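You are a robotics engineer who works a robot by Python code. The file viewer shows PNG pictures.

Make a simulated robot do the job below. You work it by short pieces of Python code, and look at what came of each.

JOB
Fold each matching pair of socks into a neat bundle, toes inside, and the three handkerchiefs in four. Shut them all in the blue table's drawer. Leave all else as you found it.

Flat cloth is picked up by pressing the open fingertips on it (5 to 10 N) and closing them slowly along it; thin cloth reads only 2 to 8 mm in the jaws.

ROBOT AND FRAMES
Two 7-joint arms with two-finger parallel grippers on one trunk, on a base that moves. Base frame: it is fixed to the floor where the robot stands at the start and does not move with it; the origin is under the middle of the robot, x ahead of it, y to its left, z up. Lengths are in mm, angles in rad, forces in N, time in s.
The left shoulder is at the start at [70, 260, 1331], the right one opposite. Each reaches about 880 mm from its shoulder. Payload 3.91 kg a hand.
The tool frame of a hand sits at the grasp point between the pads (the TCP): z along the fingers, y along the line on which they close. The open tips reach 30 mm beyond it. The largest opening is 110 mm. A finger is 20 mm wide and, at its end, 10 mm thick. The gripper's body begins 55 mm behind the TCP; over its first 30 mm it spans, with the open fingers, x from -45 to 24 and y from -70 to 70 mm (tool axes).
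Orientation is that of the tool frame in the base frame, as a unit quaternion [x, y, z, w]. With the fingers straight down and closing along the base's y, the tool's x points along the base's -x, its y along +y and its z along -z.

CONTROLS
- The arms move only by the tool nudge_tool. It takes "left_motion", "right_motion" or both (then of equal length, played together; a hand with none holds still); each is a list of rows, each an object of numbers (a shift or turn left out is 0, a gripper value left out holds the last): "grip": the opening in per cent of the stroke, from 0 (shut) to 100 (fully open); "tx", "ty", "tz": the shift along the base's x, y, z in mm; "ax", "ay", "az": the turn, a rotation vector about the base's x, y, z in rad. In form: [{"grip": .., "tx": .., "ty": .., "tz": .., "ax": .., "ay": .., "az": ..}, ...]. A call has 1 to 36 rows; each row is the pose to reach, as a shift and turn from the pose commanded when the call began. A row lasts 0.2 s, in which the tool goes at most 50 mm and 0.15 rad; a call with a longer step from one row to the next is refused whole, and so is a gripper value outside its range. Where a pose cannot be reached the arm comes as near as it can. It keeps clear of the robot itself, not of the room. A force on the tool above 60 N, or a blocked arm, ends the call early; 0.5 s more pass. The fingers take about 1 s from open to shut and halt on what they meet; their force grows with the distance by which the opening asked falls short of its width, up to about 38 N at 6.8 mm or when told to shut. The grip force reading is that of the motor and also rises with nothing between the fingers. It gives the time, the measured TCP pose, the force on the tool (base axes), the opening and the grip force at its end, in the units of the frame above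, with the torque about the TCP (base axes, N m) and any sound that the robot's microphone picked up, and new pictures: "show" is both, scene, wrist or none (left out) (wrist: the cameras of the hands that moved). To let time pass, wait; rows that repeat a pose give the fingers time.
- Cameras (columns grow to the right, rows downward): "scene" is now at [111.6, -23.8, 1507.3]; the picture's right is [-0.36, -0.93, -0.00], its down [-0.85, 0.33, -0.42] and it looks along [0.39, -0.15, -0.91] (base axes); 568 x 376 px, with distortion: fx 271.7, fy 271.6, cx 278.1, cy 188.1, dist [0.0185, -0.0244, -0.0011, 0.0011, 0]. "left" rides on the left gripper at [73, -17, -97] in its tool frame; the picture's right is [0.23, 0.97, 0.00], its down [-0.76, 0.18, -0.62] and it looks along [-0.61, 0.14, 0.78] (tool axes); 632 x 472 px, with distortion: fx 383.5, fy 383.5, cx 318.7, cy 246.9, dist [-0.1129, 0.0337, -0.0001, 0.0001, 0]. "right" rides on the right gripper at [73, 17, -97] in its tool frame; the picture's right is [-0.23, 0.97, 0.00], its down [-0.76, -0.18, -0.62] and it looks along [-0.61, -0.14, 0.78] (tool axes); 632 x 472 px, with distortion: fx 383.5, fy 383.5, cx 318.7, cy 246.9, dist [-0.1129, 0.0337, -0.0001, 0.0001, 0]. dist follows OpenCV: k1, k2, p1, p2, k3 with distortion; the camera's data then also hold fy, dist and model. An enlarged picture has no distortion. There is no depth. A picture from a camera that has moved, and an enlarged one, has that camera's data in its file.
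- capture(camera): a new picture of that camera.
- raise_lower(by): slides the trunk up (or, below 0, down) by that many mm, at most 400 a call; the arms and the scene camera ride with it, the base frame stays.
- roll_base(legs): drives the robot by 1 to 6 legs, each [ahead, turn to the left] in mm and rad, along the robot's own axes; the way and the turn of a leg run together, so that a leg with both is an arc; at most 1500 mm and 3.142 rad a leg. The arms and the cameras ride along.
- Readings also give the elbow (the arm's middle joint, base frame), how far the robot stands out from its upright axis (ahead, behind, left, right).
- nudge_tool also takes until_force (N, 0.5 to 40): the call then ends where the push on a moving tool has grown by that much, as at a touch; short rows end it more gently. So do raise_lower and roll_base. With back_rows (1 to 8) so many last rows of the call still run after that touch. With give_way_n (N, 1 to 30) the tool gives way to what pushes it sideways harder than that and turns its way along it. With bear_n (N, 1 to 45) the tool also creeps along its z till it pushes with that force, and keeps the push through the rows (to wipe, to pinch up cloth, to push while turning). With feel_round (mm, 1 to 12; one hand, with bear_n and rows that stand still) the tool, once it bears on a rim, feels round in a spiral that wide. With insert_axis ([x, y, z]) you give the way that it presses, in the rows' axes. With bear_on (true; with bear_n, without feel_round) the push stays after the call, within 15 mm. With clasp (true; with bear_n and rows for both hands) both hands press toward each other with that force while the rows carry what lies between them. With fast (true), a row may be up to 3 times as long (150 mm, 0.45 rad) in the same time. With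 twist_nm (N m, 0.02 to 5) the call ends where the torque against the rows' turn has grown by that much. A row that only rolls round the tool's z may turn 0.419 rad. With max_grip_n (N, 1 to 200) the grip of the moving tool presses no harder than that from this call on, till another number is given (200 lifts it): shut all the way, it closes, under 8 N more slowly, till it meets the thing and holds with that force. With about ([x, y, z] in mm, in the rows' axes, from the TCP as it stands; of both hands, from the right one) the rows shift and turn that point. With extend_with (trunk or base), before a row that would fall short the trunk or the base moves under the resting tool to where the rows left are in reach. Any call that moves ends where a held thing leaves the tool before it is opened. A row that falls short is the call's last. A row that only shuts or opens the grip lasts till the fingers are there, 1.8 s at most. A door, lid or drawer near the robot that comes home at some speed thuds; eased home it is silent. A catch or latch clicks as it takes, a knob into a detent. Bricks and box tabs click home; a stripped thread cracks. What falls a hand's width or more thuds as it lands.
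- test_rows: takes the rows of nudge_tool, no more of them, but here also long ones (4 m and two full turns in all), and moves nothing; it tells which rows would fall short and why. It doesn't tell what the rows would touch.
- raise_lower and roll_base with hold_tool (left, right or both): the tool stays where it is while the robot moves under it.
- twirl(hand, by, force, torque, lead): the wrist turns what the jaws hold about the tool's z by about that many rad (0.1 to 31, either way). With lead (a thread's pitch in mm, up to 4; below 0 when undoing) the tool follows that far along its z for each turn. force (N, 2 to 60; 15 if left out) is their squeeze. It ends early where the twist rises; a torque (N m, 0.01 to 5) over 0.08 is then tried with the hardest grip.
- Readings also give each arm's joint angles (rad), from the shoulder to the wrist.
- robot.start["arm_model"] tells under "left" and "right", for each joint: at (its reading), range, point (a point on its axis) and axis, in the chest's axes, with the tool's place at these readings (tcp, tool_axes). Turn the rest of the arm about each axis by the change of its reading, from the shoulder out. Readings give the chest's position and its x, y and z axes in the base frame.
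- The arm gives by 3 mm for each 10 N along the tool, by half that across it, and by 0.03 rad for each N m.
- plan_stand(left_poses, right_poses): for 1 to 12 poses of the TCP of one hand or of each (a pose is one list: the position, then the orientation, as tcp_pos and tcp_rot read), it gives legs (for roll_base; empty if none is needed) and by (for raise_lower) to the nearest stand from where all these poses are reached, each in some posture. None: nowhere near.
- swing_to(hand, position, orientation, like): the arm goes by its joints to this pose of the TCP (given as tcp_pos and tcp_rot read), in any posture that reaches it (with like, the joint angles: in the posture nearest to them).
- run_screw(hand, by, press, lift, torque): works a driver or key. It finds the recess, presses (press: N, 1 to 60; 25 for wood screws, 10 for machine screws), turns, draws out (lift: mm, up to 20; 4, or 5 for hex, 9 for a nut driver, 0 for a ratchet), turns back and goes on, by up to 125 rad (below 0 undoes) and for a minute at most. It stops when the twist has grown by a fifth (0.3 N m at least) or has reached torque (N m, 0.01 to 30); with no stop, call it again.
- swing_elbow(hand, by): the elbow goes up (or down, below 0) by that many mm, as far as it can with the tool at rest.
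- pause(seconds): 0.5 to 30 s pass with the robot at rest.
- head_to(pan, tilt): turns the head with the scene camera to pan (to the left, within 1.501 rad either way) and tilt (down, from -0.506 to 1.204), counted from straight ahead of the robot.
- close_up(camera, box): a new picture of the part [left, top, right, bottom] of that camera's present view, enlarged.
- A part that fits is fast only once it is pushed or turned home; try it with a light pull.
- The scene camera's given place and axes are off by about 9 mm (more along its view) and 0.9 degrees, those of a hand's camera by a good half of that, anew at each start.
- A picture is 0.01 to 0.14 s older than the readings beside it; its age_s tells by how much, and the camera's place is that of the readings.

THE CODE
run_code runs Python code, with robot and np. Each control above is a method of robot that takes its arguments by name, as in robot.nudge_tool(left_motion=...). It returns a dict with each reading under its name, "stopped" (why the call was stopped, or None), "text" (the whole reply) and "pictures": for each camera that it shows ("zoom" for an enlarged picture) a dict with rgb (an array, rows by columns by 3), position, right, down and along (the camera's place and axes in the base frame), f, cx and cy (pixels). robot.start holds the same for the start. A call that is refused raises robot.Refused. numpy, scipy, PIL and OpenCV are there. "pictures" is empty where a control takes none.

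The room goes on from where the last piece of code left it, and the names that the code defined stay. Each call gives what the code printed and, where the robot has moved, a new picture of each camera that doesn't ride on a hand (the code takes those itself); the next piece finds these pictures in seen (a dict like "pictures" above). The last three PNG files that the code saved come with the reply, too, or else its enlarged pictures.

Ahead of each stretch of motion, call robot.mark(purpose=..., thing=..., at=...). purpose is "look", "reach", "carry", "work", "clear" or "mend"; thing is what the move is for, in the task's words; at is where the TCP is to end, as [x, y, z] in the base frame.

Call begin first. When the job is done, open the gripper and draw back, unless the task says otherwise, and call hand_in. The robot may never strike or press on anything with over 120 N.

Request:
begin()

```text
The code runs in /workdir/runs/start0.
t: 0.0
left_tcp_pos: [601.2, 136.9, 895.9]
left_tcp_rot: [0.0, 1.0, 0.0, 0.0]
left_ft_force: [0.0, 0.0, 0.0]
left_ft_torque: [0.0, 0.0, 0.0]
left_grip_width: 110.0
left_gripper_force: 0.0
left_joint angles: [0.585, -0.124, -0.208, 1.239, 0.049, -1.834, 0.192]
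left_elbow: [302.0, 207.0, 1035.0]
right_tcp_pos: [363.4, -277.9, 791.2]
right_tcp_rot: [0.001, 1.0, 0.0, -0.001]
right_ft_force: [0.0, 0.0, 0.0]
right_ft_torque: [0.0, 0.0, 0.0]
right_grip_width: 110.0
right_gripper_force: 0.1
right_joint angles: [0.712, 0.735, -1.333, 1.805, -1.312, -0.675, 2.471]
right_elbow: [272.0, -492.0, 1108.0]
trunk travel left (down, up): [-841.0, 99.0]
robot x, y, heading: [-0.7, 1.1, -0.004]
stands out: [650.0, 280.0, 320.0, 570.0]
chest position: [0.2, -0.2, 1330.7]
chest axes: [[1.0, 0.0, -0.0002], [0.0, 1.0, 0.0001], [0.0002, -0.0001, 1.0]]
head pan, tilt: [-0.367, 1.14]
at 0 s; pictures: scene
```

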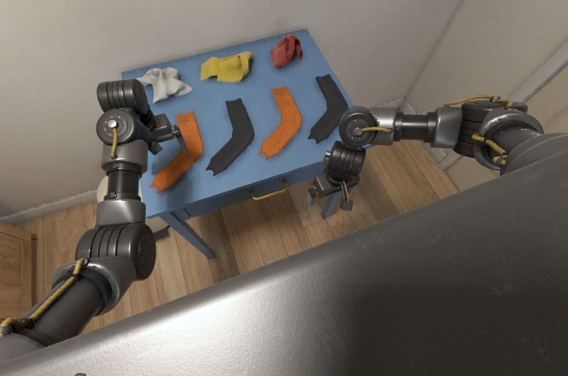

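```python
import numpy as np, cv2
from PIL import Image
print(robot.start.keys())
print(robot.start['arm_model'])
r=robot.capture(camera='scene')
p=r['pictures']['scene']
print({k:v for k,v in p.items() if k!='rgb'})
a=robot.close_up(camera='scene',box=[110,20,370,220])
z=a['pictures']['zoom']; print(z['rgb'].shape,{k:v for k,v in z.items() if k!='rgb'})
Image.fromarray(z['rgb']).save('z0.png')
for c in ['left','right']:
    r=robot.capture(camera=c)
    Image.fromarray(r['pictures'][c]['rgb']).save(c+'.png')
```

```text
dict_keys(['stopped', 'text', 't', 'left_tcp_pos', 'left_tcp_rot', 'left_ft_force', 'left_ft_torque', 'left_grip_width', 'left_gripper_force', 'left_joint angles', 'left_elbow', 'right_tcp_pos', 'right_tcp_rot', 'right_ft_force', 'right_ft_torque', 'right_grip_width', 'right_gripper_force', 'right_joint angles', 'right_elbow', 'trunk travel left (down, up)', 'robot x, y, heading', 'stands out', 'chest position', 'chest axes', 'head pan, tilt', 'pictures', 'arm_model'])
{'left': {'at': [0.58503, -0.12374, -0.20717, 1.23831, 0.04939, -1.83504, 0.19268], 'range': [[-1.15192, 2.96706], [-0.40143, 2.56563], [-2.56563, 2.56563], [0.03491, 2.51327], [-1.46608, 1.46608], [-2.00713, 2.00713], [-3.00197, 3.00197]], 'point': [[69.8, 188.0, 0.1], [69.8, 260.3, 0.1], [132.0, 246.3, -93.9], [302.1, 207.2, -295.5], [527.4, 151.5, -264.9], [600.8, 137.2, -244.6], [600.9, 137.2, -299.6]], 'axis': [[0.0, -1.0, 0.0001], [0.8336, 0.0001, 0.5524], [-0.5481, 0.1236, 0.8272], [-0.2382, -0.9711, -0.0127], [-0.2565, 0.0502, 0.9652], [-0.1918, -0.9814, 0.0001], [-0.0001, 0.0002, 1.0]], 'slides': [False, False, False, False, False, False, False], 'tcp': [600.9, 137.2, -434.6], 'tool_axes': [[-1.0, 0.0002, -0.0001], [0.0002, 1.0, -0.0002], [0.0001, -0.0002, -1.0]]}, 'right': {'at':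 [0.71192, 0.73513, -1.33308, 1.80467, -1.31231, -0.67492, 2.47208], 'range': [[-1.15192, 2.96706], [-0.40143, 2.56563], [-2.56563, 2.56563], [0.03491, 2.51327], [-1.46608, 1.46608], [-2.00713, 2.00713], [-3.00197, 3.00197]], 'point': [[69.8, -187.6, 0.1], [69.8, -260.0, 0.1], [124.8, -336.1, -63.6], [271.9, -491.4, -222.9], [401.2, -307.7, -288.7], [363.2, -277.6, -349.3], [363.2, -277.7, -404.3]], 'axis': [[0.0, -1.0, 0.0001], [-0.757, -0.0001, -0.6534], [0.4847, -0.6708, -0.5614], [0.6325, -0.1746, 0.7546], [0.6115, -0.4855, -0.6248], [0.6213, 0.7836, -0.0008], [-0.0006, -0.0006, -1.0]], 'slides': [False, False, False, False, False, False, False], 'tcp': [363.1, -277.7, -539.3], 'tool_axes': [[-1.0, 0.0009, 0.0006], [0.0009, 1.0, -0.0006], [-0.0006, -0.0006, -1.0]]}}
{'position': array([ 111.6,  -23.8, 1507.3]), 'right': array([-3.589e-01, -9.334e-01, -1.000e-04]), 'down': array([-0.8479,  0.326 , -0.418 ]), 'along': array([ 0.3902, -0.1499, -0.9085]), 'f': 271.7, 'cx': 278.1, 'cy': 188.1, 'fy': 271.6, 'dist': array([ 0.0185, -0.0244, -0.0011,  0.0011,  0.    ]), 'model': 'radial', 'age_s': 0.016}
(377, 568, 3) {'position': array([ 111.6,  -23.8, 1507.3]), 'right': array([-3.589e-01, -9.334e-01, -1.000e-04]), 'down': array([-0.8479,  0.326 , -0.418 ]), 'along': array([ 0.3902, -0.1499, -0.9085]), 'f': 511.8, 'cx': 356.1, 'cy': 316.3, 'age_s': 0.016}
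at 0 s; pictures: z0.png, left.png, right.png
```

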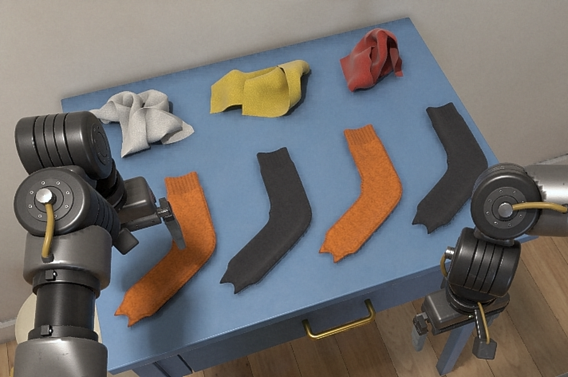

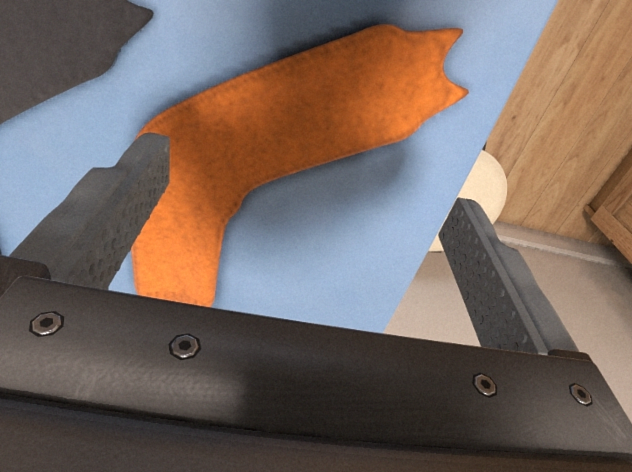

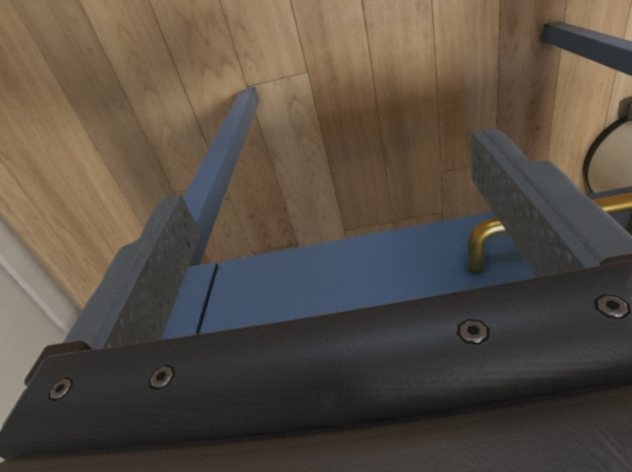

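```python
from scipy.spatial.transform import Rotation as Rot
def ray(p,u,v):
    if 'dist' in p and p.get('dist') is not None:
        K=np.array([[p['f'],0,p['cx']],[0,p.get('fy',p['f']),p['cy']],[0,0,1]])
        x,y=cv2.undistortPoints(np.array([[[u,v]]],float),K,np.array(p['dist'],float))[0,0]
    else:
        x,y=(u-p['cx'])/p['f'],(v-p['cy'])/p['f']
    d=x*np.array(p['right'])+y*np.array(p['down'])+np.array(p['along'])
    return np.array(p['position'],float),d/np.linalg.norm(d)
def onz(p,u,v,z):
    o,d=ray(p,u,v); return o+d*(z-o[2])/d[2]
def proj(p,P):
    P=np.atleast_2d(np.array(P,float))-np.array(p['position'])
    c=np.stack([P@np.array(p['right']),P@np.array(p['down']),P@np.array(p['along'])],1)
    K=np.array([[p['f'],0,p['cx']],[0,p.get('fy',p['f']),p['cy']],[0,0,1]])
    d=np.array(p['dist'],float) if p.get('dist') is not None else np.zeros(5)
    uv,_=cv2.projectPoints(c.reshape(-1,1,3),np.zeros(3),np.zeros(3),K,d)
    return uv.reshape(-1,2)
def tri(obs):
    A=np.zeros((3,3));b=np.zeros(3);rs=[]
    for p,u,v in obs:
        o,d=ray(p,u,v);M=np.eye(3)-np.outer(d,d);A+=M;b+=M@o;rs.append((o,M))
    X=np.linalg.solve(A,b)
    return X,[round(float(np.linalg.norm(M@(X-o))),1) for o,M in rs]
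def cap(c): return robot.capture(camera=c)['pictures'][c]
def zoom(c,box): return robot.close_up(camera=c,box=list(box))['pictures']['zoom']
def save(p,name,s=1):
    im=p['rgb'] if isinstance(p,dict) else p
    if s!=1: im=cv2.resize(im,None,fx=s,fy=s,interpolation=cv2.INTER_CUBIC)
    Image.fromarray(im).save(name)
np.set_printoptions(precision=1,suppress=True)
S0=cap('scene');L0=cap('left');R0=cap('right')
z1=zoom('scene',[125,40,265,135]);save(z1,'z1.png',2)
z2=zoom('scene',[235,22,375,115]);save(z2,'z2.png',2)
z3=zoom('scene',[140,100,300,210]);save(z3,'z3.png',2)
```

```text
at 0 s; pictures: z1.png, z2.png, z3.png
```

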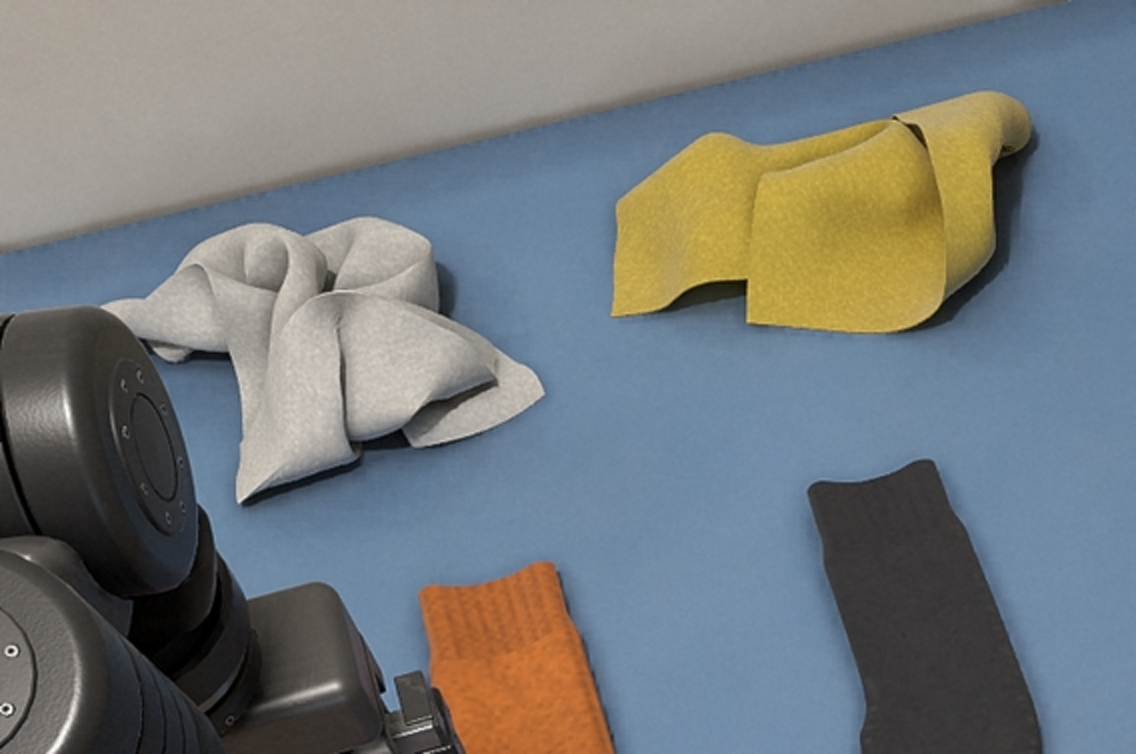

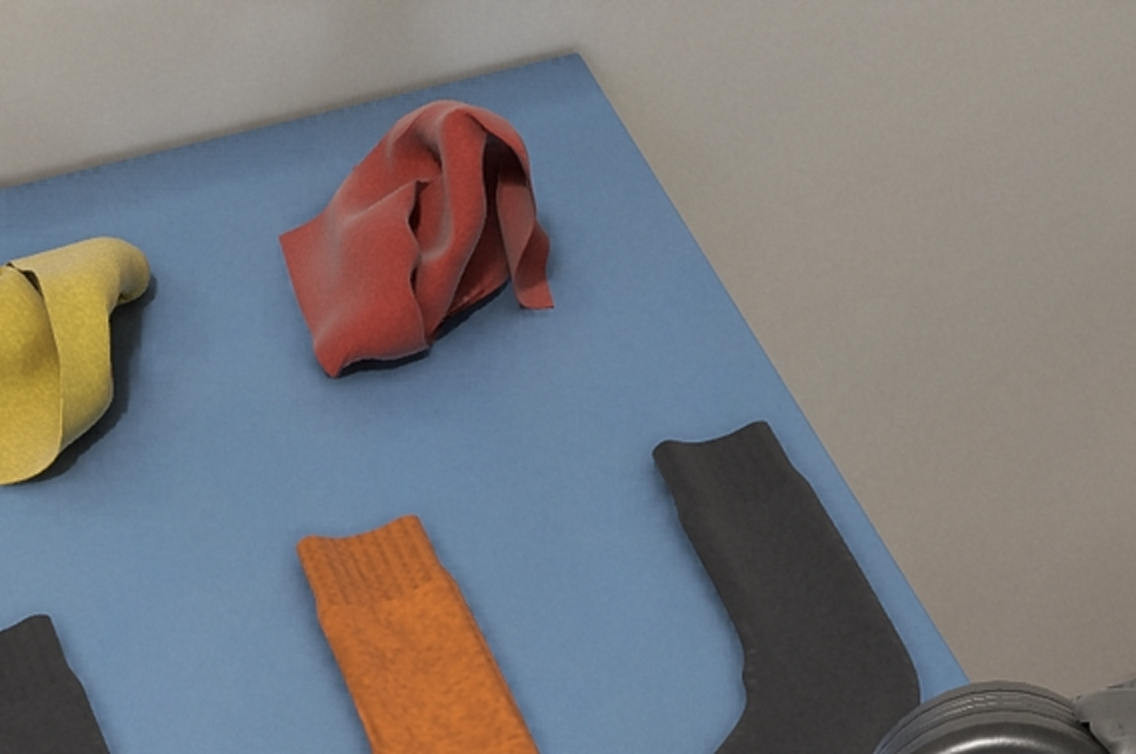

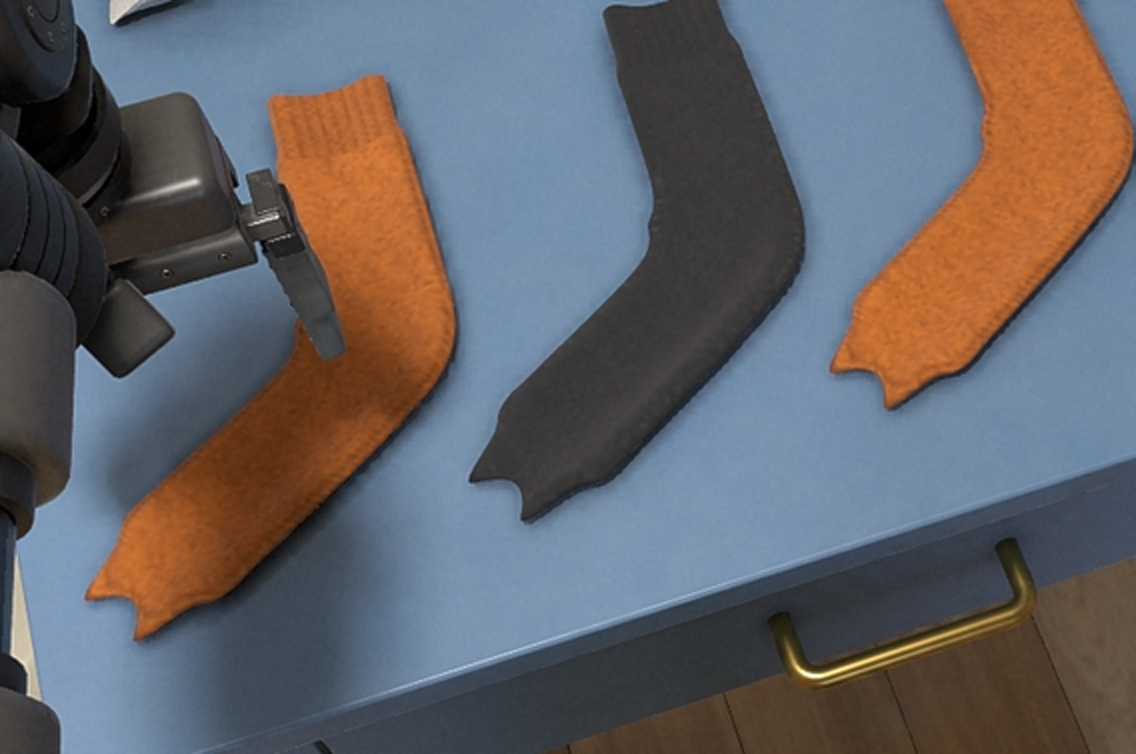

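```python
for (a,b) in [((85,599),(468,93)),((137,640),(463,29)),((470,481),(154,12))]:
    print(tri([(z3,a[0]/2,a[1]/2),(L0,*b)]))
print('handle',tri([(z3,1006/2,543/2),(R0,476,269)]))
for z in (740,760,780):
    print(z,[onz(z,1,1,1) if 0 else onz(zz,u,v,z) for zz,u,v in [(z2,578/2,53/2),(S0,122,72)]])
```

```text
(array([570.7, 216.3, 767.7]), [3.3, 3.3])
(array([540.1, 197.6, 771.5]), [3.2, 3.2])
(array([569. ,  40.4, 764. ]), [1.4, 1.4])
handle (array([ 489.1, -191.3,  687.2]), [2.9, 2.9])
740 [array([1092.1, -527.9,  740. ]), array([1116.8,  235.3,  740. ])]
760 [array([1066.5, -514.7,  760. ]), array([1090.6,  228.5,  760. ])]
780 [array([1040.9, -501.6,  780. ]), array([1064.4,  221.7,  780. ])]
at 0 s; pictures: none, as the robot has not moved
```

```python
ZT=762.
def ortho(ps,z=None,x0=380,x1=1150,y0=-600,y1=330,s=1.2,grid=50):
    z=ZT if z is None else z
    W=int((y1-y0)*s);H=int((x1-x0)*s)
    yy,xx=np.meshgrid(y1-np.arange(W)/s,x1-np.arange(H)/s)
    P=np.stack([xx.ravel(),yy.ravel(),np.full(xx.size,z)],1)
    out=np.zeros((H,W,3),np.uint8)
    for p in ps:
        Q=P-np.array(p['position'])
        d=Q@np.array(p['along'])
        a=(Q@np.array(p['right']))/d;b=(Q@np.array(p['down']))/d
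        r2=a*a+b*b
        if p.get('dist') is not None:
            k1,k2,p1,p2,k3=p['dist'];f=1+k1*r2+k2*r2*r2
            a,b=a*f+2*p1*a*b+p2*(r2+2*a*a),b*f+p1*(r2+2*b*b)+2*p2*a*b
        u=(a*p['f']+p['cx']).reshape(H,W).astype(np.float32);v=(b*p.get('fy',p['f'])+p['cy']).reshape(H,W).astype(np.float32)
        h,w=p['rgb'].shape[:2]
        m=(u>=1)&(v>=1)&(u<w-2)&(v<h-2)&(d.reshape(H,W)>0)&(r2.reshape(H,W)<2)
        im=cv2.remap(p['rgb'],u,v,cv2.INTER_CUBIC);out[m]=im[m]
    if grid:
        ov=out.copy()
        for x in range(int(np.ceil(x0/grid))*grid,int(x1),grid):
            r=int(round((x1-x)*s));cv2.line(ov,(0,r),(W,r),(255,255,255),1)
        for y in range(int(np.ceil(y0/grid))*grid,int(y1),grid):
            c=int(round((y1-y)*s));cv2.line(ov,(c,0),(c,H),(255,255,255),1)
        out=cv2.addWeighted(ov,.25,out,.75,0)
        for x in range(int(np.ceil(x0/grid))*grid,int(x1),grid):
            cv2.putText(out,str(x),(2,int((x1-x)*s)-2),0,.42,(255,255,0),1,cv2.LINE_AA)
        for y in range(int(np.ceil(y0/grid))*grid,int(y1),grid):
            cv2.putText(out,str(y),(int((y1-y)*s)+2,12),0,.42,(255,255,0),1,cv2.LINE_AA)
    return out
def tiles(x0,x1,y0,y1,n=2,m=2,z=None):
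    z=ZT if z is None else z
    S=cap('scene');ps=[S]
    xs=np.linspace(x0,x1,n+1);ys=np.linspace(y0,y1,m+1)
    for i in range(n):
        for j in range(m):
            uv=proj(S,[[x,y,z] for x in xs[i:i+2] for y in ys[j:j+2]])
            lo=np.maximum(uv.min(0)-3,0);hi=np.minimum(uv.max(0)+3,[567,375])
            if (hi-lo).min()<5: continue
            ps.append(zoom('scene',[int(lo[0]),int(lo[1]),int(hi[0]),int(hi[1])]))
    return ps
def omap(name,x0=380,x1=1150,y0=-600,y1=330,s=1.2,n=3,m=3,z=None,grid=50):
    ps=tiles(x0,x1,y0,y1,n,m,z);save(ortho(ps,z,x0,x1,y0,y1,s,grid),name);return ps
T0=omap('o.png')
```

```text
at 0 s; pictures: o.png
```

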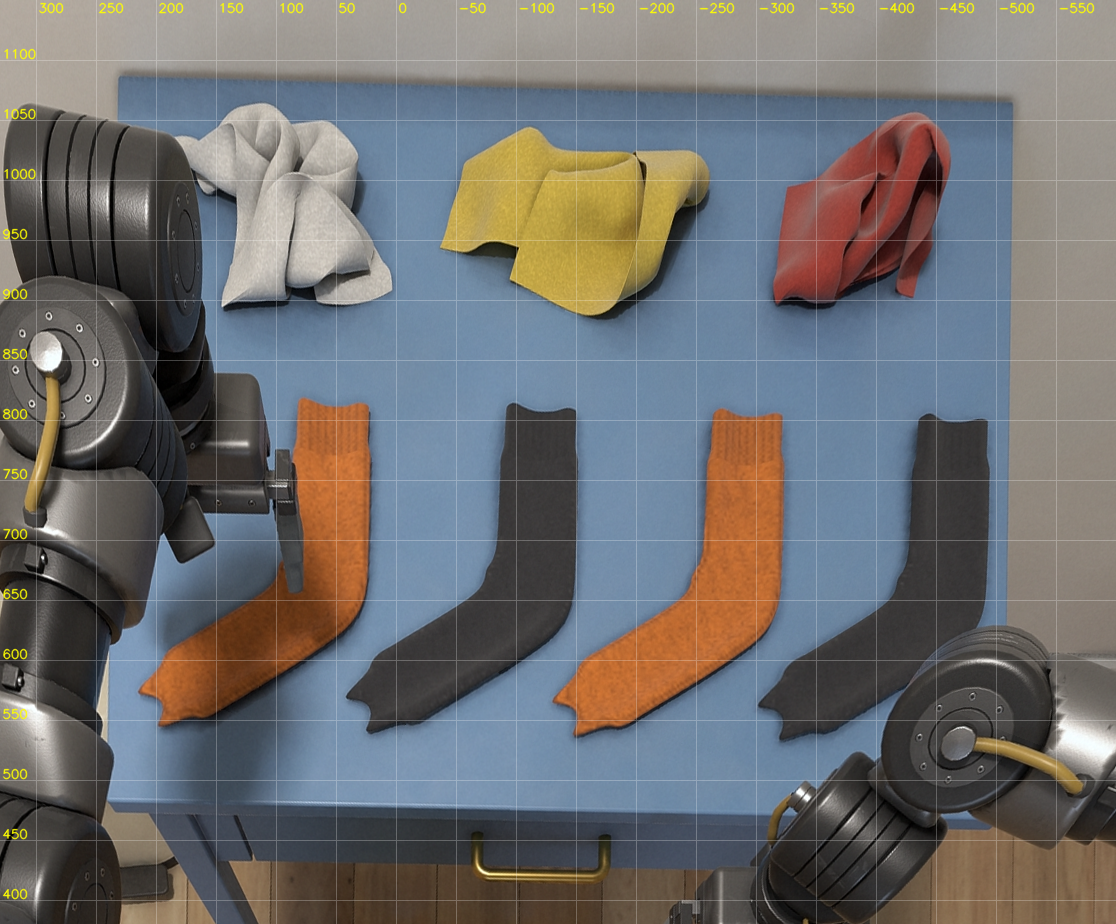

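```python
r=robot.test_rows(right_motion=[{'tx':-100,'ty':277,'tz':-100},{'tx':-150,'ty':277,'tz':-100},{'tx':-200,'ty':277,'tz':-100},{'tx':-250,'ty':277,'tz':-100},{'tx':-300,'ty':277,'tz':-100},{'tx':-350,'ty':277,'tz':-100}])
print(r['text'])
Q0=[0,1,0,0]
r=robot.plan_stand(left_poses=[[900,140,792]+Q0,[560,200,792]+Q0,[565,-340,792]+Q0],right_poses=[[900,-420,792]+Q0,[800,-460,792]+Q0,[800,50,792]+Q0])
print(r['text'])
print(onz(S0,284,258,ZT),onz(S0,284,258,0), onz(S0,212,258,0), onz(S0,325,219,0),onz(S0,168,235,0))
za=zoom('scene',[80,150,260,280]);save(za,'z1.png',2)
zb=zoom('scene',[220,130,400,260]);save(zb,'z2.png',2)
```

```text
right hand would fall short: row 6 (row 6: the arm would meet the robot's body; short by 31.0 mm and 0.0 rad; no clear posture reaches the last pose from here; it does with the base -100.0 mm ahead and 0.0 to the left; it does with the tool turned by [0.0, 0.262, 0.0] rad about the base axes; with extend_with the robot looks for a place from which the rows are in reach)
legs: None
by: None
[232.1 -87.  762. ] [ 355.3 -151.7    0. ] [496.3 215.    0. ] [ 477.2 -455.4    0. ] [709.7 413.2   0. ]
at 0 s; pictures: scene, z1.png, z2.png
```

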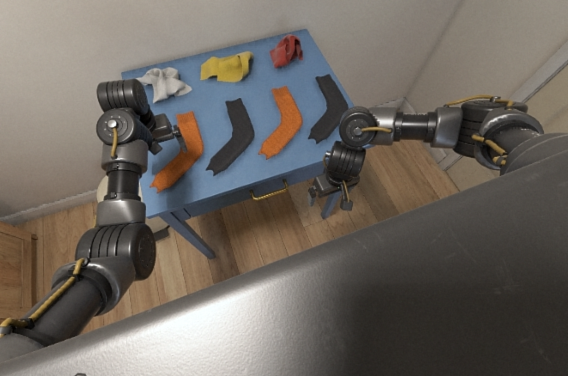

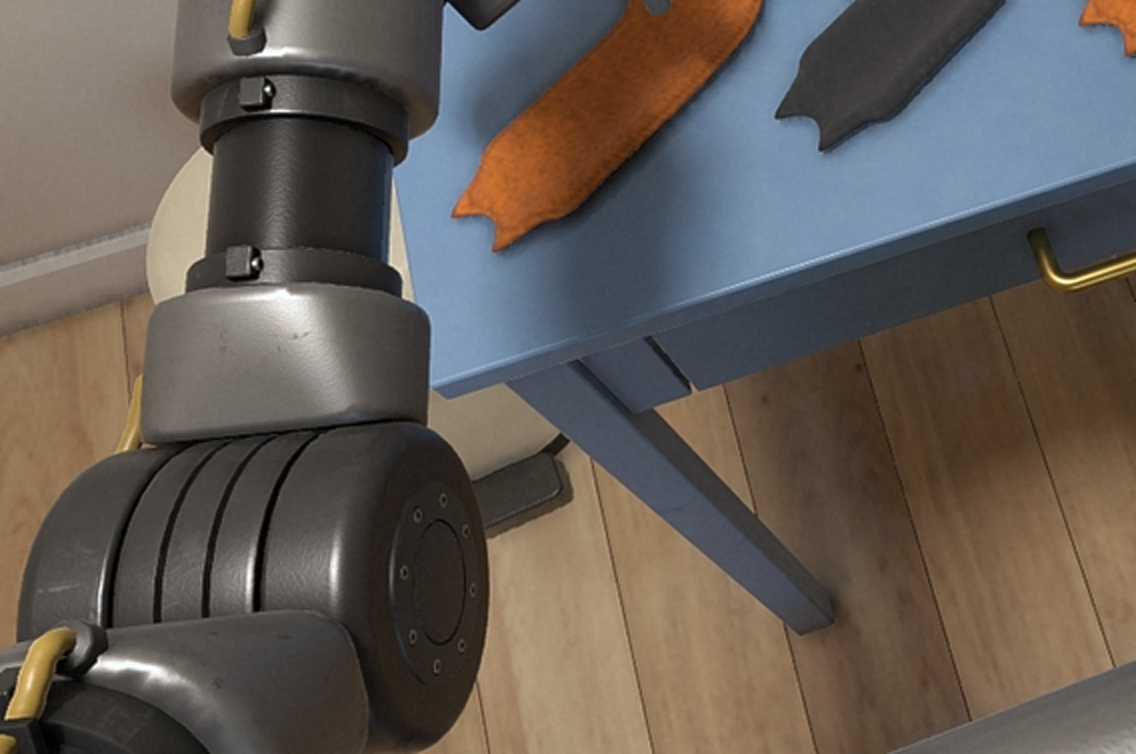

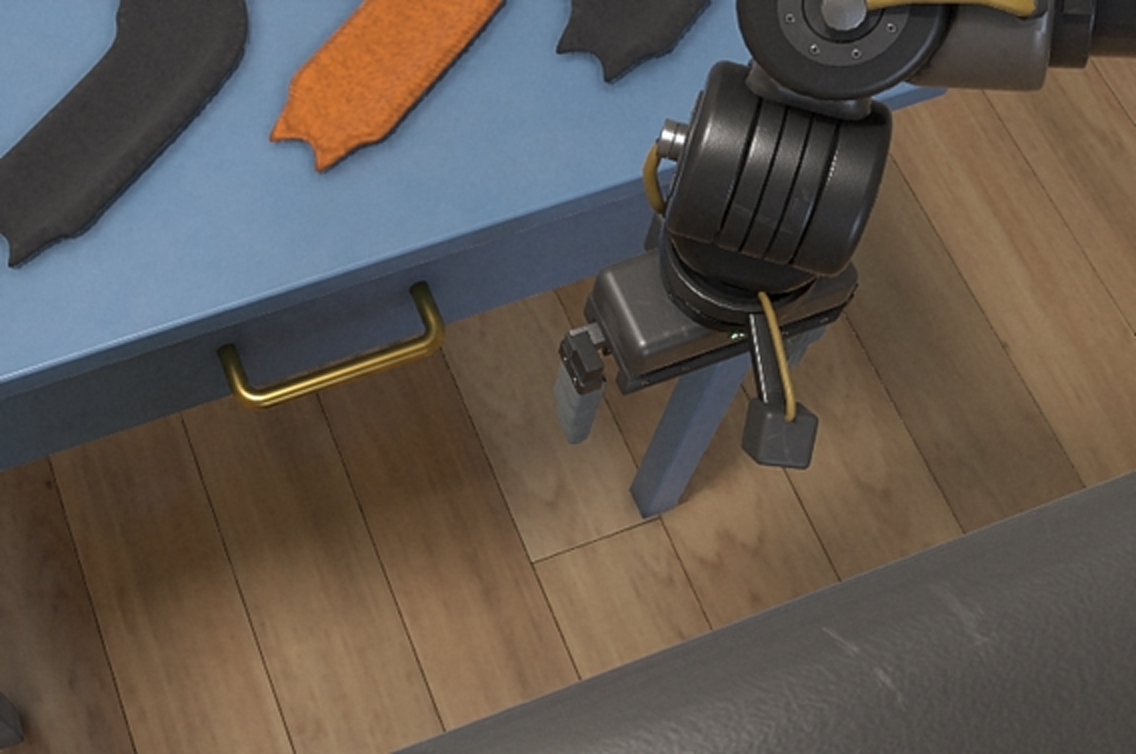

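```python
for uv in [(800,634),(834,622)]: print('Lleg',onz(za,uv[0]/2,uv[1]/2,0))
for uv in [(648,518),(678,505),(630,491)]: print('Rleg',onz(zb,uv[0]/2,uv[1]/2,0))
def onx(p,u,v,x):
    o,d=ray(p,u,v); return o+d*(x-o[0])/d[0]
print('drawer',onx(za,698/2,390/2,495),onx(za,650/2,338/2,495))
print('handle roots',onx(zb,227/2,349/2,492),onx(zb,419/2,287/2,490),'bar',onz(zb,262/2,400/2,687),onz(zb,428/2,346/2,687))
print('bar R',onz(R0,490,228,687),onz(R0,620,203,687),onz(R0,476,269,687))
print('drawer bottom R',onx(R0,216,264,489),onx(R0,480,215,489))
import re
for z in (700,800,900,1000,1100):
  for y in (-135,0):
    r=robot.test_rows(right_motion=[{'tx':0,'ty':y+278,'tz':z-791},{'tx':-363,'ty':y+278,'tz':z-791}])
    print(z,y,r['text'][:150])
AM=robot.start['arm_model']
def fk(h,q):
    m=AM[h];R=np.eye(3);t=np.zeros(3);pts=[];axs=[]
    for i in range(7):
        a=np.array(m['axis'][i]);a=a/np.linalg.norm(a);p=np.array(m['point'][i])
        pts.append(R@p+t);axs.append(R@a)
        Ri=Rot.from_rotvec(a*(q[i]-m['at'][i])).as_matrix()
        t=R@(p-Ri@p)+t;R=R@Ri
    return R@np.array(m['tcp'])+t,R@np.array(m['tool_axes']).T,np.array(pts),np.array(axs)
from scipy.optimize import least_squares
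def ik(h,P,Rm,base=(0,0,0,1331),q0=None,n=6):
    Rb=Rot.from_rotvec([0,0,base[2]]).as_matrix()
    Pc=Rb.T@(np.array(P,float)-[base[0],base[1],base[3]]);Rc=Rb.T@Rm
    rg=np.array(AM[h]['range']);best=None;rs=np.random.RandomState(0)
    mid=rg.mean(1);hw=(rg[:,1]-rg[:,0])/2
    def f(q):
        p,R,_,_=fk(h,q)
        return np.r_[(p-Pc),200*Rot.from_matrix(R@Rc.T).as_rotvec(),0.5*((q-mid)/hw)**3]
    for k in range(n):
        s=np.array(q0 if q0 is not None else AM[h]['at']) if k==0 else mid+hw*rs.uniform(-.7,.7,7)
        o=least_squares(f,np.clip(s,rg[:,0]+.03,rg[:,1]-.03),bounds=(rg[:,0]+.02,rg[:,1]-.02),max_nfev=60)
        if best is None or o.cost<best.cost: best=o
        if best.cost<.15: break
    q=best.x;e=np.linalg.norm(best.fun[:6])
    return q,e,Rb@fk(h,q)[2][3]+[base[0],base[1],base[3]]
RD=Rot.from_quat([0,1,0,0]).as_matrix()
def ori(yaw=0,tilt=0,tdir=0):
    # fingers down, turned by yaw about z; then tipped so the tips point toward azimuth tdir
    ax=np.array([np.sin(tdir),-np.cos(tdir),0])
    return Rot.from_rotvec(ax*tilt).as_matrix()@Rot.from_rotvec([0,0,yaw]).as_matrix()@RD
print(ori(0,.5,0)[:,2])
```

```text
Lleg [491.5 227.4   0. ]
Lleg [490.7 194.5   0. ]
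Rleg [ 477.6 -446.7    0. ]
Rleg [ 479.2 -480.6    0. ]
Rleg [ 510.  -441.8    0. ]
drawer [495.  143.6 619.3] [495.  144.2 708. ]
handle roots [492.  -72.8 679.7] [ 490.  -190.9  678.4] bar [451.8 -80.7 687. ] [ 449.2 -180.2  687. ]
bar R [ 457.1 -184.3  687. ] [456.2 -98.1 687. ] [ 492.4 -192.7  687. ]
drawer bottom R [ 489.  -402.7  630. ] [ 489.  -171.3  629.7]
700 -135 right hand would fall short: row 2 (row 2: the arm would meet the robot's body; short by 38.0 mm and 0.0 rad; no clear posture reaches the last pose f
700 0 right hand would fall short: row 2 (row 2: the arm would meet the robot's body; short by 44.0 mm and 0.0 rad; no clear posture reaches the last pose f
800 -135 right hand would fall short: row 2 (row 2: joint 5, 7 at its end (1 is at the shoulder); short by 319.0 mm and 0.0 rad; no clear posture reaches the l
800 0 right hand would fall short: row 2 (row 2: joint 5, 7 at its end (1 is at the shoulder); short by 350.0 mm and 0.0 rad; no clear posture reaches the l
900 -135 right hand would fall short: row 1, 2 (row 1: joint 5, 7 at its end (1 is at the shoulder); short by 68.0 mm and 0.0 rad; another posture of the arm r
900 0 right hand would fall short: row 1, 2 (row 1: joint 5, 7 at its end (1 is at the shoulder); short by 163.0 mm and 0.0 rad; the last pose is in reach w
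1000 -135 right hand would fall short: row 1, 2 (row 1: joint 5, 7 at its end (1 is at the shoulder); short by 147.0 mm and 0.0 rad; the last pose is in reach w
1000 0 right hand would fall short: row 1, 2 (row 1: joint 5, 7 at its end (1 is at the shoulder); short by 237.0 mm and 0.0 rad; the last pose is in reach w
1100 -135 right hand would fall short: row 1, 2 (row 1: joint 5, 7 at its end (1 is at the shoulder); short by 231.0 mm and 0.0 rad; the last pose is in reach w
1100 0 right hand would fall short: row 1, 2 (row 1: joint 5, 7 at its end (1 is at the shoulder); short by 310.0 mm and 0.0 rad; the last pose is in reach w
[ 0.5  0.  -0.9]
at 0 s; pictures: scene
```

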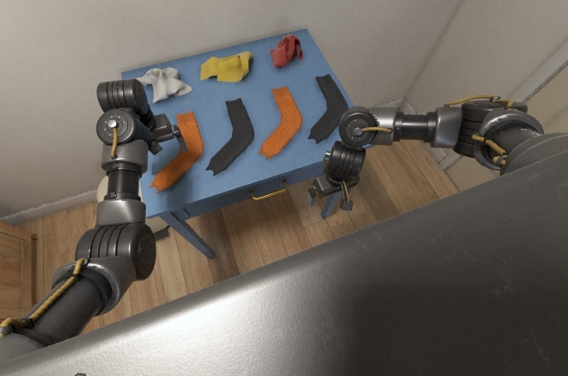

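```python
import time
t0=time.time()
for zc in (1331,1251,1171):
  for z in (792,920):
    print('chest',zc,'tcp z',z)
    for x in (750,700,650,550,450,350,250):
        s=''
        for y in (400,300,200,100,0,-100,-200):
            q,e,el=ik('left',[x,y,z],RD,(0,0,0,zc),n=2)
            s+=' ok ' if e<1.5 else '%3d '%e
        print(x,s)
print(time.time()-t0)
```

```text
chest 1331 tcp z 792
750  67  58  59  70  92 123 167 
700  33  23  24  36  58  91 139 
650  ok  ok  ok   3  26  63 114 
550  ok  ok  ok  ok  ok  14  71 
450  ok  ok  ok  ok  ok  ok  41 
350  ok  ok  ok  ok  ok  ok  22 
250  ok  ok  ok  ok  ok  ok   2 
chest 1331 tcp z 920
750  28  19  20  31  52  86 136 
700  ok  ok  ok  ok  19  58 111 
650  ok  ok  ok  ok  ok  34  91 
550  ok   7   6  ok  ok  20  60 
450  26  29  29  25  14  ok  53 
350  34  33  33  33  29  ok  27 
250  16  10   8  21  ok   4  10 
chest 1251 tcp z 792
750  40  31  32  44  65  97 145 
700   6  ok  ok   9  31  68 119 
650  ok  ok  ok  ok  ok  41  96 
550  ok  ok  ok  ok  ok   5  62 
450  ok   2   1  ok  ok  ok  49 
350   7   7   7   7  ok  ok  25 
250   4  ok  ok   5  ok  ok   4 
chest 1251 tcp z 920
750  13   3   4  16  37  74 127 
700  ok  ok  ok  ok   4  49 106 
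650  ok   6   5  ok  ok  32  88 
550  46  52  52  44  26  15  66 
450  70  73  73  69  58  ok  42 
350  62  58  58  65  73  ok  37 
250  67  83  81  64  63   9  51 
chest 1171 tcp z 792
750  21  12  13  24  45  80 131 
700  ok  ok  ok  ok  12  53 108 
650  ok  ok  ok  ok  ok  32  89 
550  19  26  25  17  ok  19  58 
450  44  47  47  42  32  ok  48 
350  51  41  42  51  47  ok  29 
250  29  39  37  29  ok   6  25 
chest 1171 tcp z 920
750   4  ok  ok   7  29  69 125 
700  ok   8   6  ok  ok  48 107 
650  37  47  46  33   4  56  85 
550  88  94  93  85  68  47  58 
450 112 104 105 111 100  79  36 
350 104 112 111 103 104 101  37 
250 134 154 151 128 104   7  58 
18.285399675369263
at 0 s; pictures: none, as the robot has not moved
```

```python
print(robot.capture(camera='scene').keys())
ST=dict(robot.start)
def upd(r):
    for k,v in r.items():
        if k not in('pictures','text'): ST[k]=v
    return r
def pos(h): return np.array(ST[h+'_tcp_pos'],float)
def rot(h): return Rot.from_quat(ST[h+'_tcp_rot']).as_matrix()
GR={'left':100.,'right':100.}
def show(r=None):
    if r is not None and r.get('stopped'): print('STOPPED',r['stopped'])
    for h in('left','right'):
        print(h,pos(h),'z',np.round(rot(h)[:,2],2).tolist(),'y',np.round(rot(h)[:,1],2).tolist(),'F',np.array(ST[h+'_ft_force']),'w',ST[h+'_grip_width'],'gf',ST[h+'_gripper_force'],'q',[round(a,2) for a in ST[h+'_joint angles']])
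    print('base',ST['robot x, y, heading'],'chest',ST['chest position'],'t',ST['t'])
def mkrows(paths,step=45,astep=.135):
    # paths: {hand:[(P,R,grip_mm or None[,step]),...]} equal numbers of waypoints
    out={h:[] for h in paths};cur={h:(pos(h),rot(h),GR[h]) for h in paths};st={h:(pos(h),rot(h)) for h in paths}
    for k in range(len(next(iter(paths.values())))):
        n=1;seg={}
        for h in paths:
            w=paths[h][k];P0,R0_,g0=cur[h]
            P=P0 if w[0] is None else np.array(w[0],float);R=R0_ if w[1] is None else w[1]
            g=g0 if len(w)<3 or w[2] is None else w[2]/1.1
            sp=w[3] if len(w)>3 else step
            rv=Rot.from_matrix(R@R0_.T).as_rotvec()
            n=max(n,int(np.ceil(np.linalg.norm(P-P0)/sp-1e-6)),int(np.ceil(np.linalg.norm(rv)/astep-1e-6)))
            seg[h]=(P0,R0_,g0,P,rv,g);cur[h]=(P,R,g)
        for h in paths:
            P0,R0_,g0,P,rv,g=seg[h]
            for i in range(1,n+1):
                a=i/n;d=P0+(P-P0)*a-st[h][0]
                v=Rot.from_matrix(Rot.from_rotvec(rv*a).as_matrix()@R0_@st[h][1].T).as_rotvec()
                out[h].append(dict(tx=float(d[0]),ty=float(d[1]),tz=float(d[2]),ax=float(v[0]),ay=float(v[1]),az=float(v[2]),grip=float(np.clip(g0+(g-g0)*a,0,100))))
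    return out
def test(step=45,**paths):
    rows=mkrows(paths,step);n=len(next(iter(rows.values())))
    if n>36:
        idx=np.unique(np.round(np.linspace(0,n-1,36)).astype(int));rows={h:[v[i] for i in idx] for h,v in rows.items()}
    r=robot.test_rows(**{h+'_motion':v for h,v in rows.items()});print(n,'rows:',r['text'][:900]);return r
def go(step=45,kw={},quiet=False,**paths):
    rows=mkrows(paths,step)
    r=upd(robot.nudge_tool(**{h+'_motion':v for h,v in rows.items()},**kw))
    for h in rows: GR[h]=rows[h][-1]['grip']
    if not quiet or r.get('stopped'): show(r)
    return r
for yaw in (np.pi/2,-np.pi/2):
    for tilt in (0.85,1.05):
        Rh=ori(yaw,tilt,0)
        for x in (441,300,180):
            q,e,el=ik('right',[x,-135,691],Rh,q0=ST['right_joint angles'],n=1);print(round(yaw,1),tilt,x,np.round(q,2).tolist(),round(e,1),el)
        test(right=[([380,-140,725],Rh,45),([441,-135,691],Rh),([170,-135,691],Rh)])
```

```text
dict_keys(['stopped', 'text', 'taken', 'pictures'])
1.6 0.85 441 [0.67, 0.28, -2.21, 1.29, 0.69, -1.07, 0.01] 0.0 [ 285.1 -342.2 1029.4]
1.6 0.85 300 [0.73, -0.06, -2.55, 1.43, -1.13, -1.58, 2.11] 4.4 [ 302.5 -221.6 1033.6]
1.6 0.85 180 [0.51, 0.04, -2.47, 1.5, -0.95, -1.87, 1.86] 0.0 [ 232.  -255.3  987.9]
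22 rows: right hand would fall short: row 13, 14, 15, 16, 17, 18 (row 13: joint 3 at its end (1 is at the shoulder); short by 8.0 mm and 0.087 rad; another posture of the arm reaches the last pose; with extend_with the robot looks for a place from which the rows are in reach)
1.6 1.05 441 [0.59, 0.19, -2.35, 1.07, 1.05, -1.04, -0.11] 0.0 [ 259.4 -308.3 1005.7]
1.6 1.05 300 [0.62, -0.06, -2.55, 1.26, -1.16, -1.77, 2.15] 0.0 [ 268.4 -218.2 1010.3]
1.6 1.05 180 [0.45, -0.01, -2.55, 1.35, -0.83, -1.99, 1.84] 4.7 [ 209.8 -238.5  978.9]
23 rows: right hand would fall short: row 15, 16, 17, 18, 19, 23 (row 15: joint 3 at its end (1 is at the shoulder); short by 36.0 mm and 0.0 rad; no clear posture reaches the last pose from here; it does with the base -100.0 mm ahead and 0.0 to the left; it does with the tool turned by [-0.087, 0.192, -0.157] rad about the base axes; with extend_with the robot looks for a place from which the rows are in reach)
-1.6 0.85 441 [0.04, 0.21, -1.0, 1.3, 0.67, -0.54, 2.08] 0.0 [ 103.3 -312.5  956.6]
-1.6 0.85 300 [-0.28, 0.21, -0.95, 1.49, 0.82, -0.37, 1.87] 0.0 [ -18.3 -314.3  965.8]
-1.6 0.85 180 [-0.43, 0.25, -1.13, 1.48, 1.04, -0.23, 1.92] 0.0 [ -75.4 -328.1  987. ]
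22 rows: right hand would fall short: row 22 (row 22: the arm would meet the robot's body; short by 4.0 mm and 0.0 rad; the last pose is in reach with the trunk moved by -50.0 mm; with extend_with the robot looks for a place from which the rows are in reach)
-1.6 1.05 441 [-0.02, 0.13, -0.91, 1.16, 0.73, -0.21, 2.02] 0.0 [  82.5 -284.1  952.4]
-1.6 1.05 300 [-0.34, 0.13, -0.83, 1.35, 0.79, -0.02, 1.86] 0.0 [ -38. -286.  968.]
-1.6 1.05 180 [-0.49, 0.17, -1.0, 1.31, 1.01, 0.11, 1.96] 0.0 [ -94.2 -296.4  990.7]
23 rows: right hand would fall short: row 23 (row 23: the arm would meet the robot's body; short by 33.0 mm and 0.0 rad; no clear posture reaches the last pose from here; it does with the base -100.0 mm ahead and 0.0 to the left; it does with the tool turned by [0.0, 0.262, 0.0] rad about the base axes; with extend_with the robot looks for a place from which the rows are in reach)
at 0 s; pictures: scene
```

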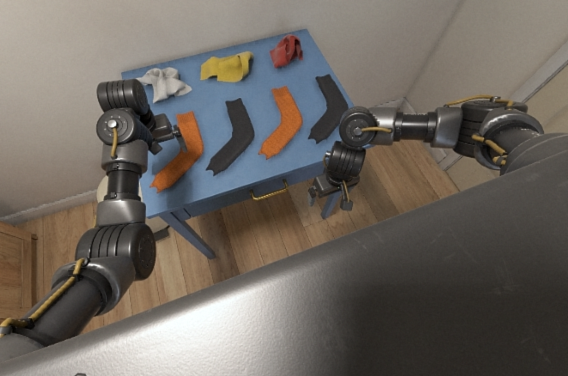

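```python
for yaw in (0,-1.57,-2.6):
  for z in (640,):
    for y in (-250,-200,-135,-60,0):
        Rr=ori(yaw)
        rv=Rot.from_matrix(Rr@rot('right').T).as_rotvec()
        a=dict(ty=y+278,tz=z-791,ax=rv[0],ay=rv[1],az=rv[2])
        r=robot.test_rows(right_motion=[dict(tx=-60,**a),dict(tx=-463,**a)])
        m=re.search(r'\((row.*?); short by ([\d.]+)',r['text'])
        print(yaw,z,y,(m.group(1),-100+float(m.group(2))) if m else r['text'][:60])
```

```text
0 640 -250 every row is in reach
0 640 -200 every row is in reach
0 640 -135 ("row 2: the arm would meet the robot's body", 39.0)
0 640 -60 ("row 2: the arm would meet the robot's body", 44.0)
0 640 0 ("row 2: the arm would meet the robot's body", 44.0)
-1.57 640 -250 every row is in reach
-1.57 640 -200 ("row 2: the arm would meet the robot's body", -66.0)
-1.57 640 -135 ("row 2: the arm would meet the robot's body", -30.0)
-1.57 640 -60 ("row 2: the arm would meet the robot's body", 19.0)
-1.57 640 0 ("row 2: the arm would meet the robot's body", 20.0)
-2.6 640 -250 every row is in reach
-2.6 640 -200 every row is in reach
-2.6 640 -135 ('row 1: joint 5, 7 at its end (1 is at the shoulder)', 47.0)
-2.6 640 -60 ('row 1: joint 5, 7 at its end (1 is at the shoulder)', 100.0)
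-2.6 640 0 ('row 1: joint 5, 7 at its end (1 is at the shoulder)', 144.0)
at 0 s; pictures: scene
```

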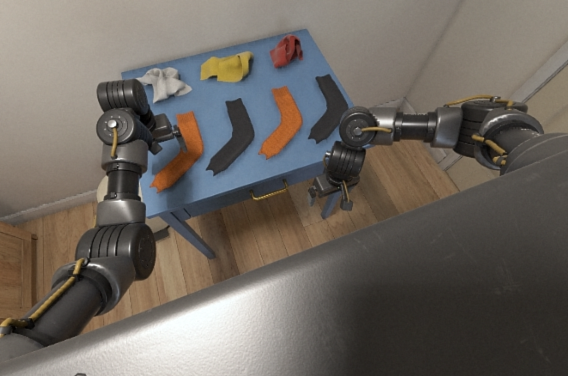

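```python
Rh=ori(-np.pi/2,0.87,0)
robot.mark(purpose='reach',thing="blue table's drawer handle",at=[442,-135,694])
go(right=[([396,-135,733],Rh,40)])
R1=cap('right');save(R1,'r.png',1.5)
```

```text
left [601.2 137.3 895.8] z [0.0, 0.0, -1.0] y [0.0, 1.0, 0.0] F [0.1 0.1 0.3] w 110.0 gf 0.0 q [0.59, -0.12, -0.21, 1.24, 0.05, -1.84, 0.19]
right [ 395.6 -134.5  733. ] z [0.76, -0.0, -0.65] y [0.65, 0.0, 0.76] F [-0.3 -0.4  0.1] w 40.0 gf 0.0 q [0.1, 0.34, -1.34, 1.53, 0.98, -0.73, 2.09]
base [-0.7, 1.1, -0.004] chest [0.1, 0.5, 1330.4] t 3.1
at 3 s; pictures: scene, r.png
```

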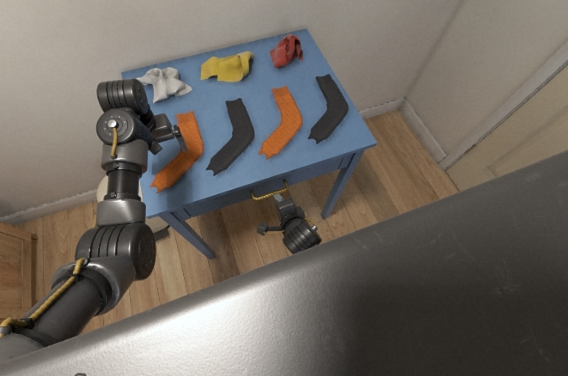

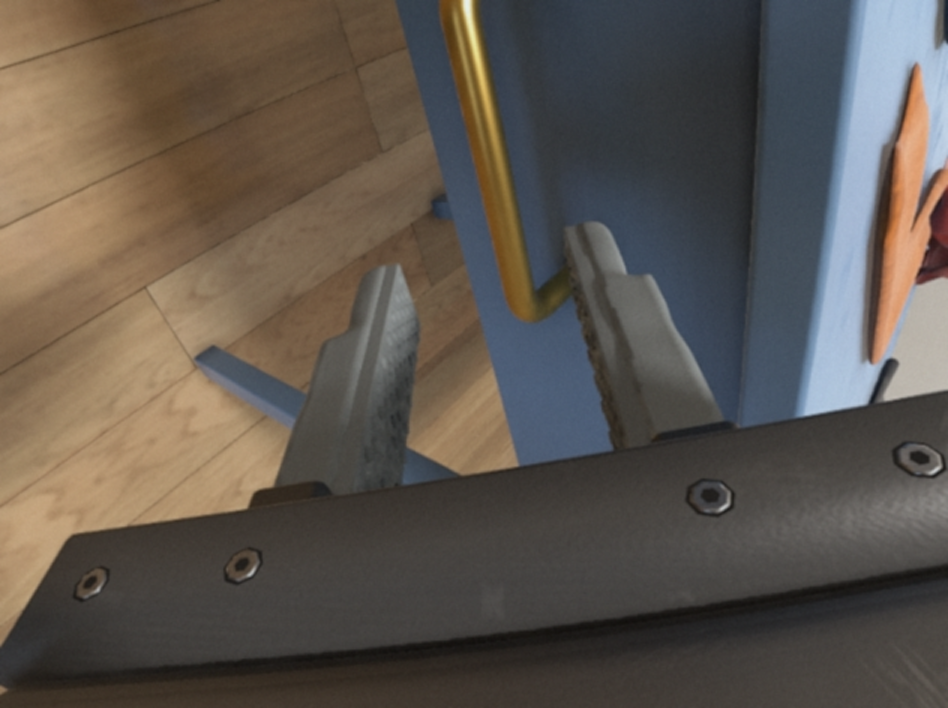

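```python
def plane_line(p,uv1,uv2):
    o,d1=ray(p,*uv1);_,d2=ray(p,*uv2);n=np.cross(d1,d2);return o,n/np.linalg.norm(n)
pl=[plane_line(R1,(470/1.5,70/1.5),(517/1.5,280/1.5)),plane_line(R0,(510,224),(615,203)),plane_line(zb,(290/2,391/2),(410/2,353/2))]
for ids in ([0,1],[0,2],[0,1,2]):
    y=-135
    A=np.array([[pl[i][1][0],pl[i][1][2]] for i in ids]);b=np.array([pl[i][1]@pl[i][0]-pl[i][1][1]*y for i in ids])
    print(ids,np.linalg.lstsq(A,b,rcond=None)[0])
print(tri([(R1,527/1.5,312/1.5),(R0,481,233)]))
print(R1['position'])
print('table edge',[onx(R1,u/1.5,v/1.5,475) for u,v in [(862,20),(812,400)]])
```

```text
[0, 1] [436.9 710. ]
[0, 2] [442.7 704.5]
[0, 1, 2] [442.8 703.8]
(array([ 470.6, -186. ,  677.2]), [1.8, 1.8])
[332.9 -61.6 808.3]
table edge [array([475. , -90.2, 781.6]), array([ 475. , -192.8,  783.2])]
at 3 s; pictures: none, as the robot has not moved
```

```python
def tipcorners(P,R,w):
    return np.array([P+R@np.array([sx*10,sy*(w/2+t),30]) for sy in(-1,1) for t in (0,10) for sx in(-1,1)])
def draw(p,pts,s=2,col=(255,0,0)):
    im=cv2.resize(p['rgb'],None,fx=s,fy=s,interpolation=cv2.INTER_CUBIC)
    for i,(u,v) in enumerate(proj(p,pts)):
        c=(int((u+.5)*s),int((v+.5)*s));cv2.circle(im,c,2,col,-1);cv2.putText(im,str(i),(c[0]+3,c[1]-3),0,.4,(255,255,0),1)
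    return im
zr=zoom('right',[200,120,450,290]);save(draw(zr,tipcorners(pos('right'),rot('right'),40),1.6),'r.png')
zl=zoom('left',[80,60,560,330]);save(draw(zl,tipcorners(pos('left'),rot('left'),110),1.8),'l.png')
zs=zoom('scene',[150,110,310,230]);save(draw(zs,np.r_[tipcorners(pos('right'),rot('right'),40),tipcorners(pos('left'),rot('left'),110)],2),'s.png')
```

```text
at 3 s; pictures: r.png, l.png, s.png
```

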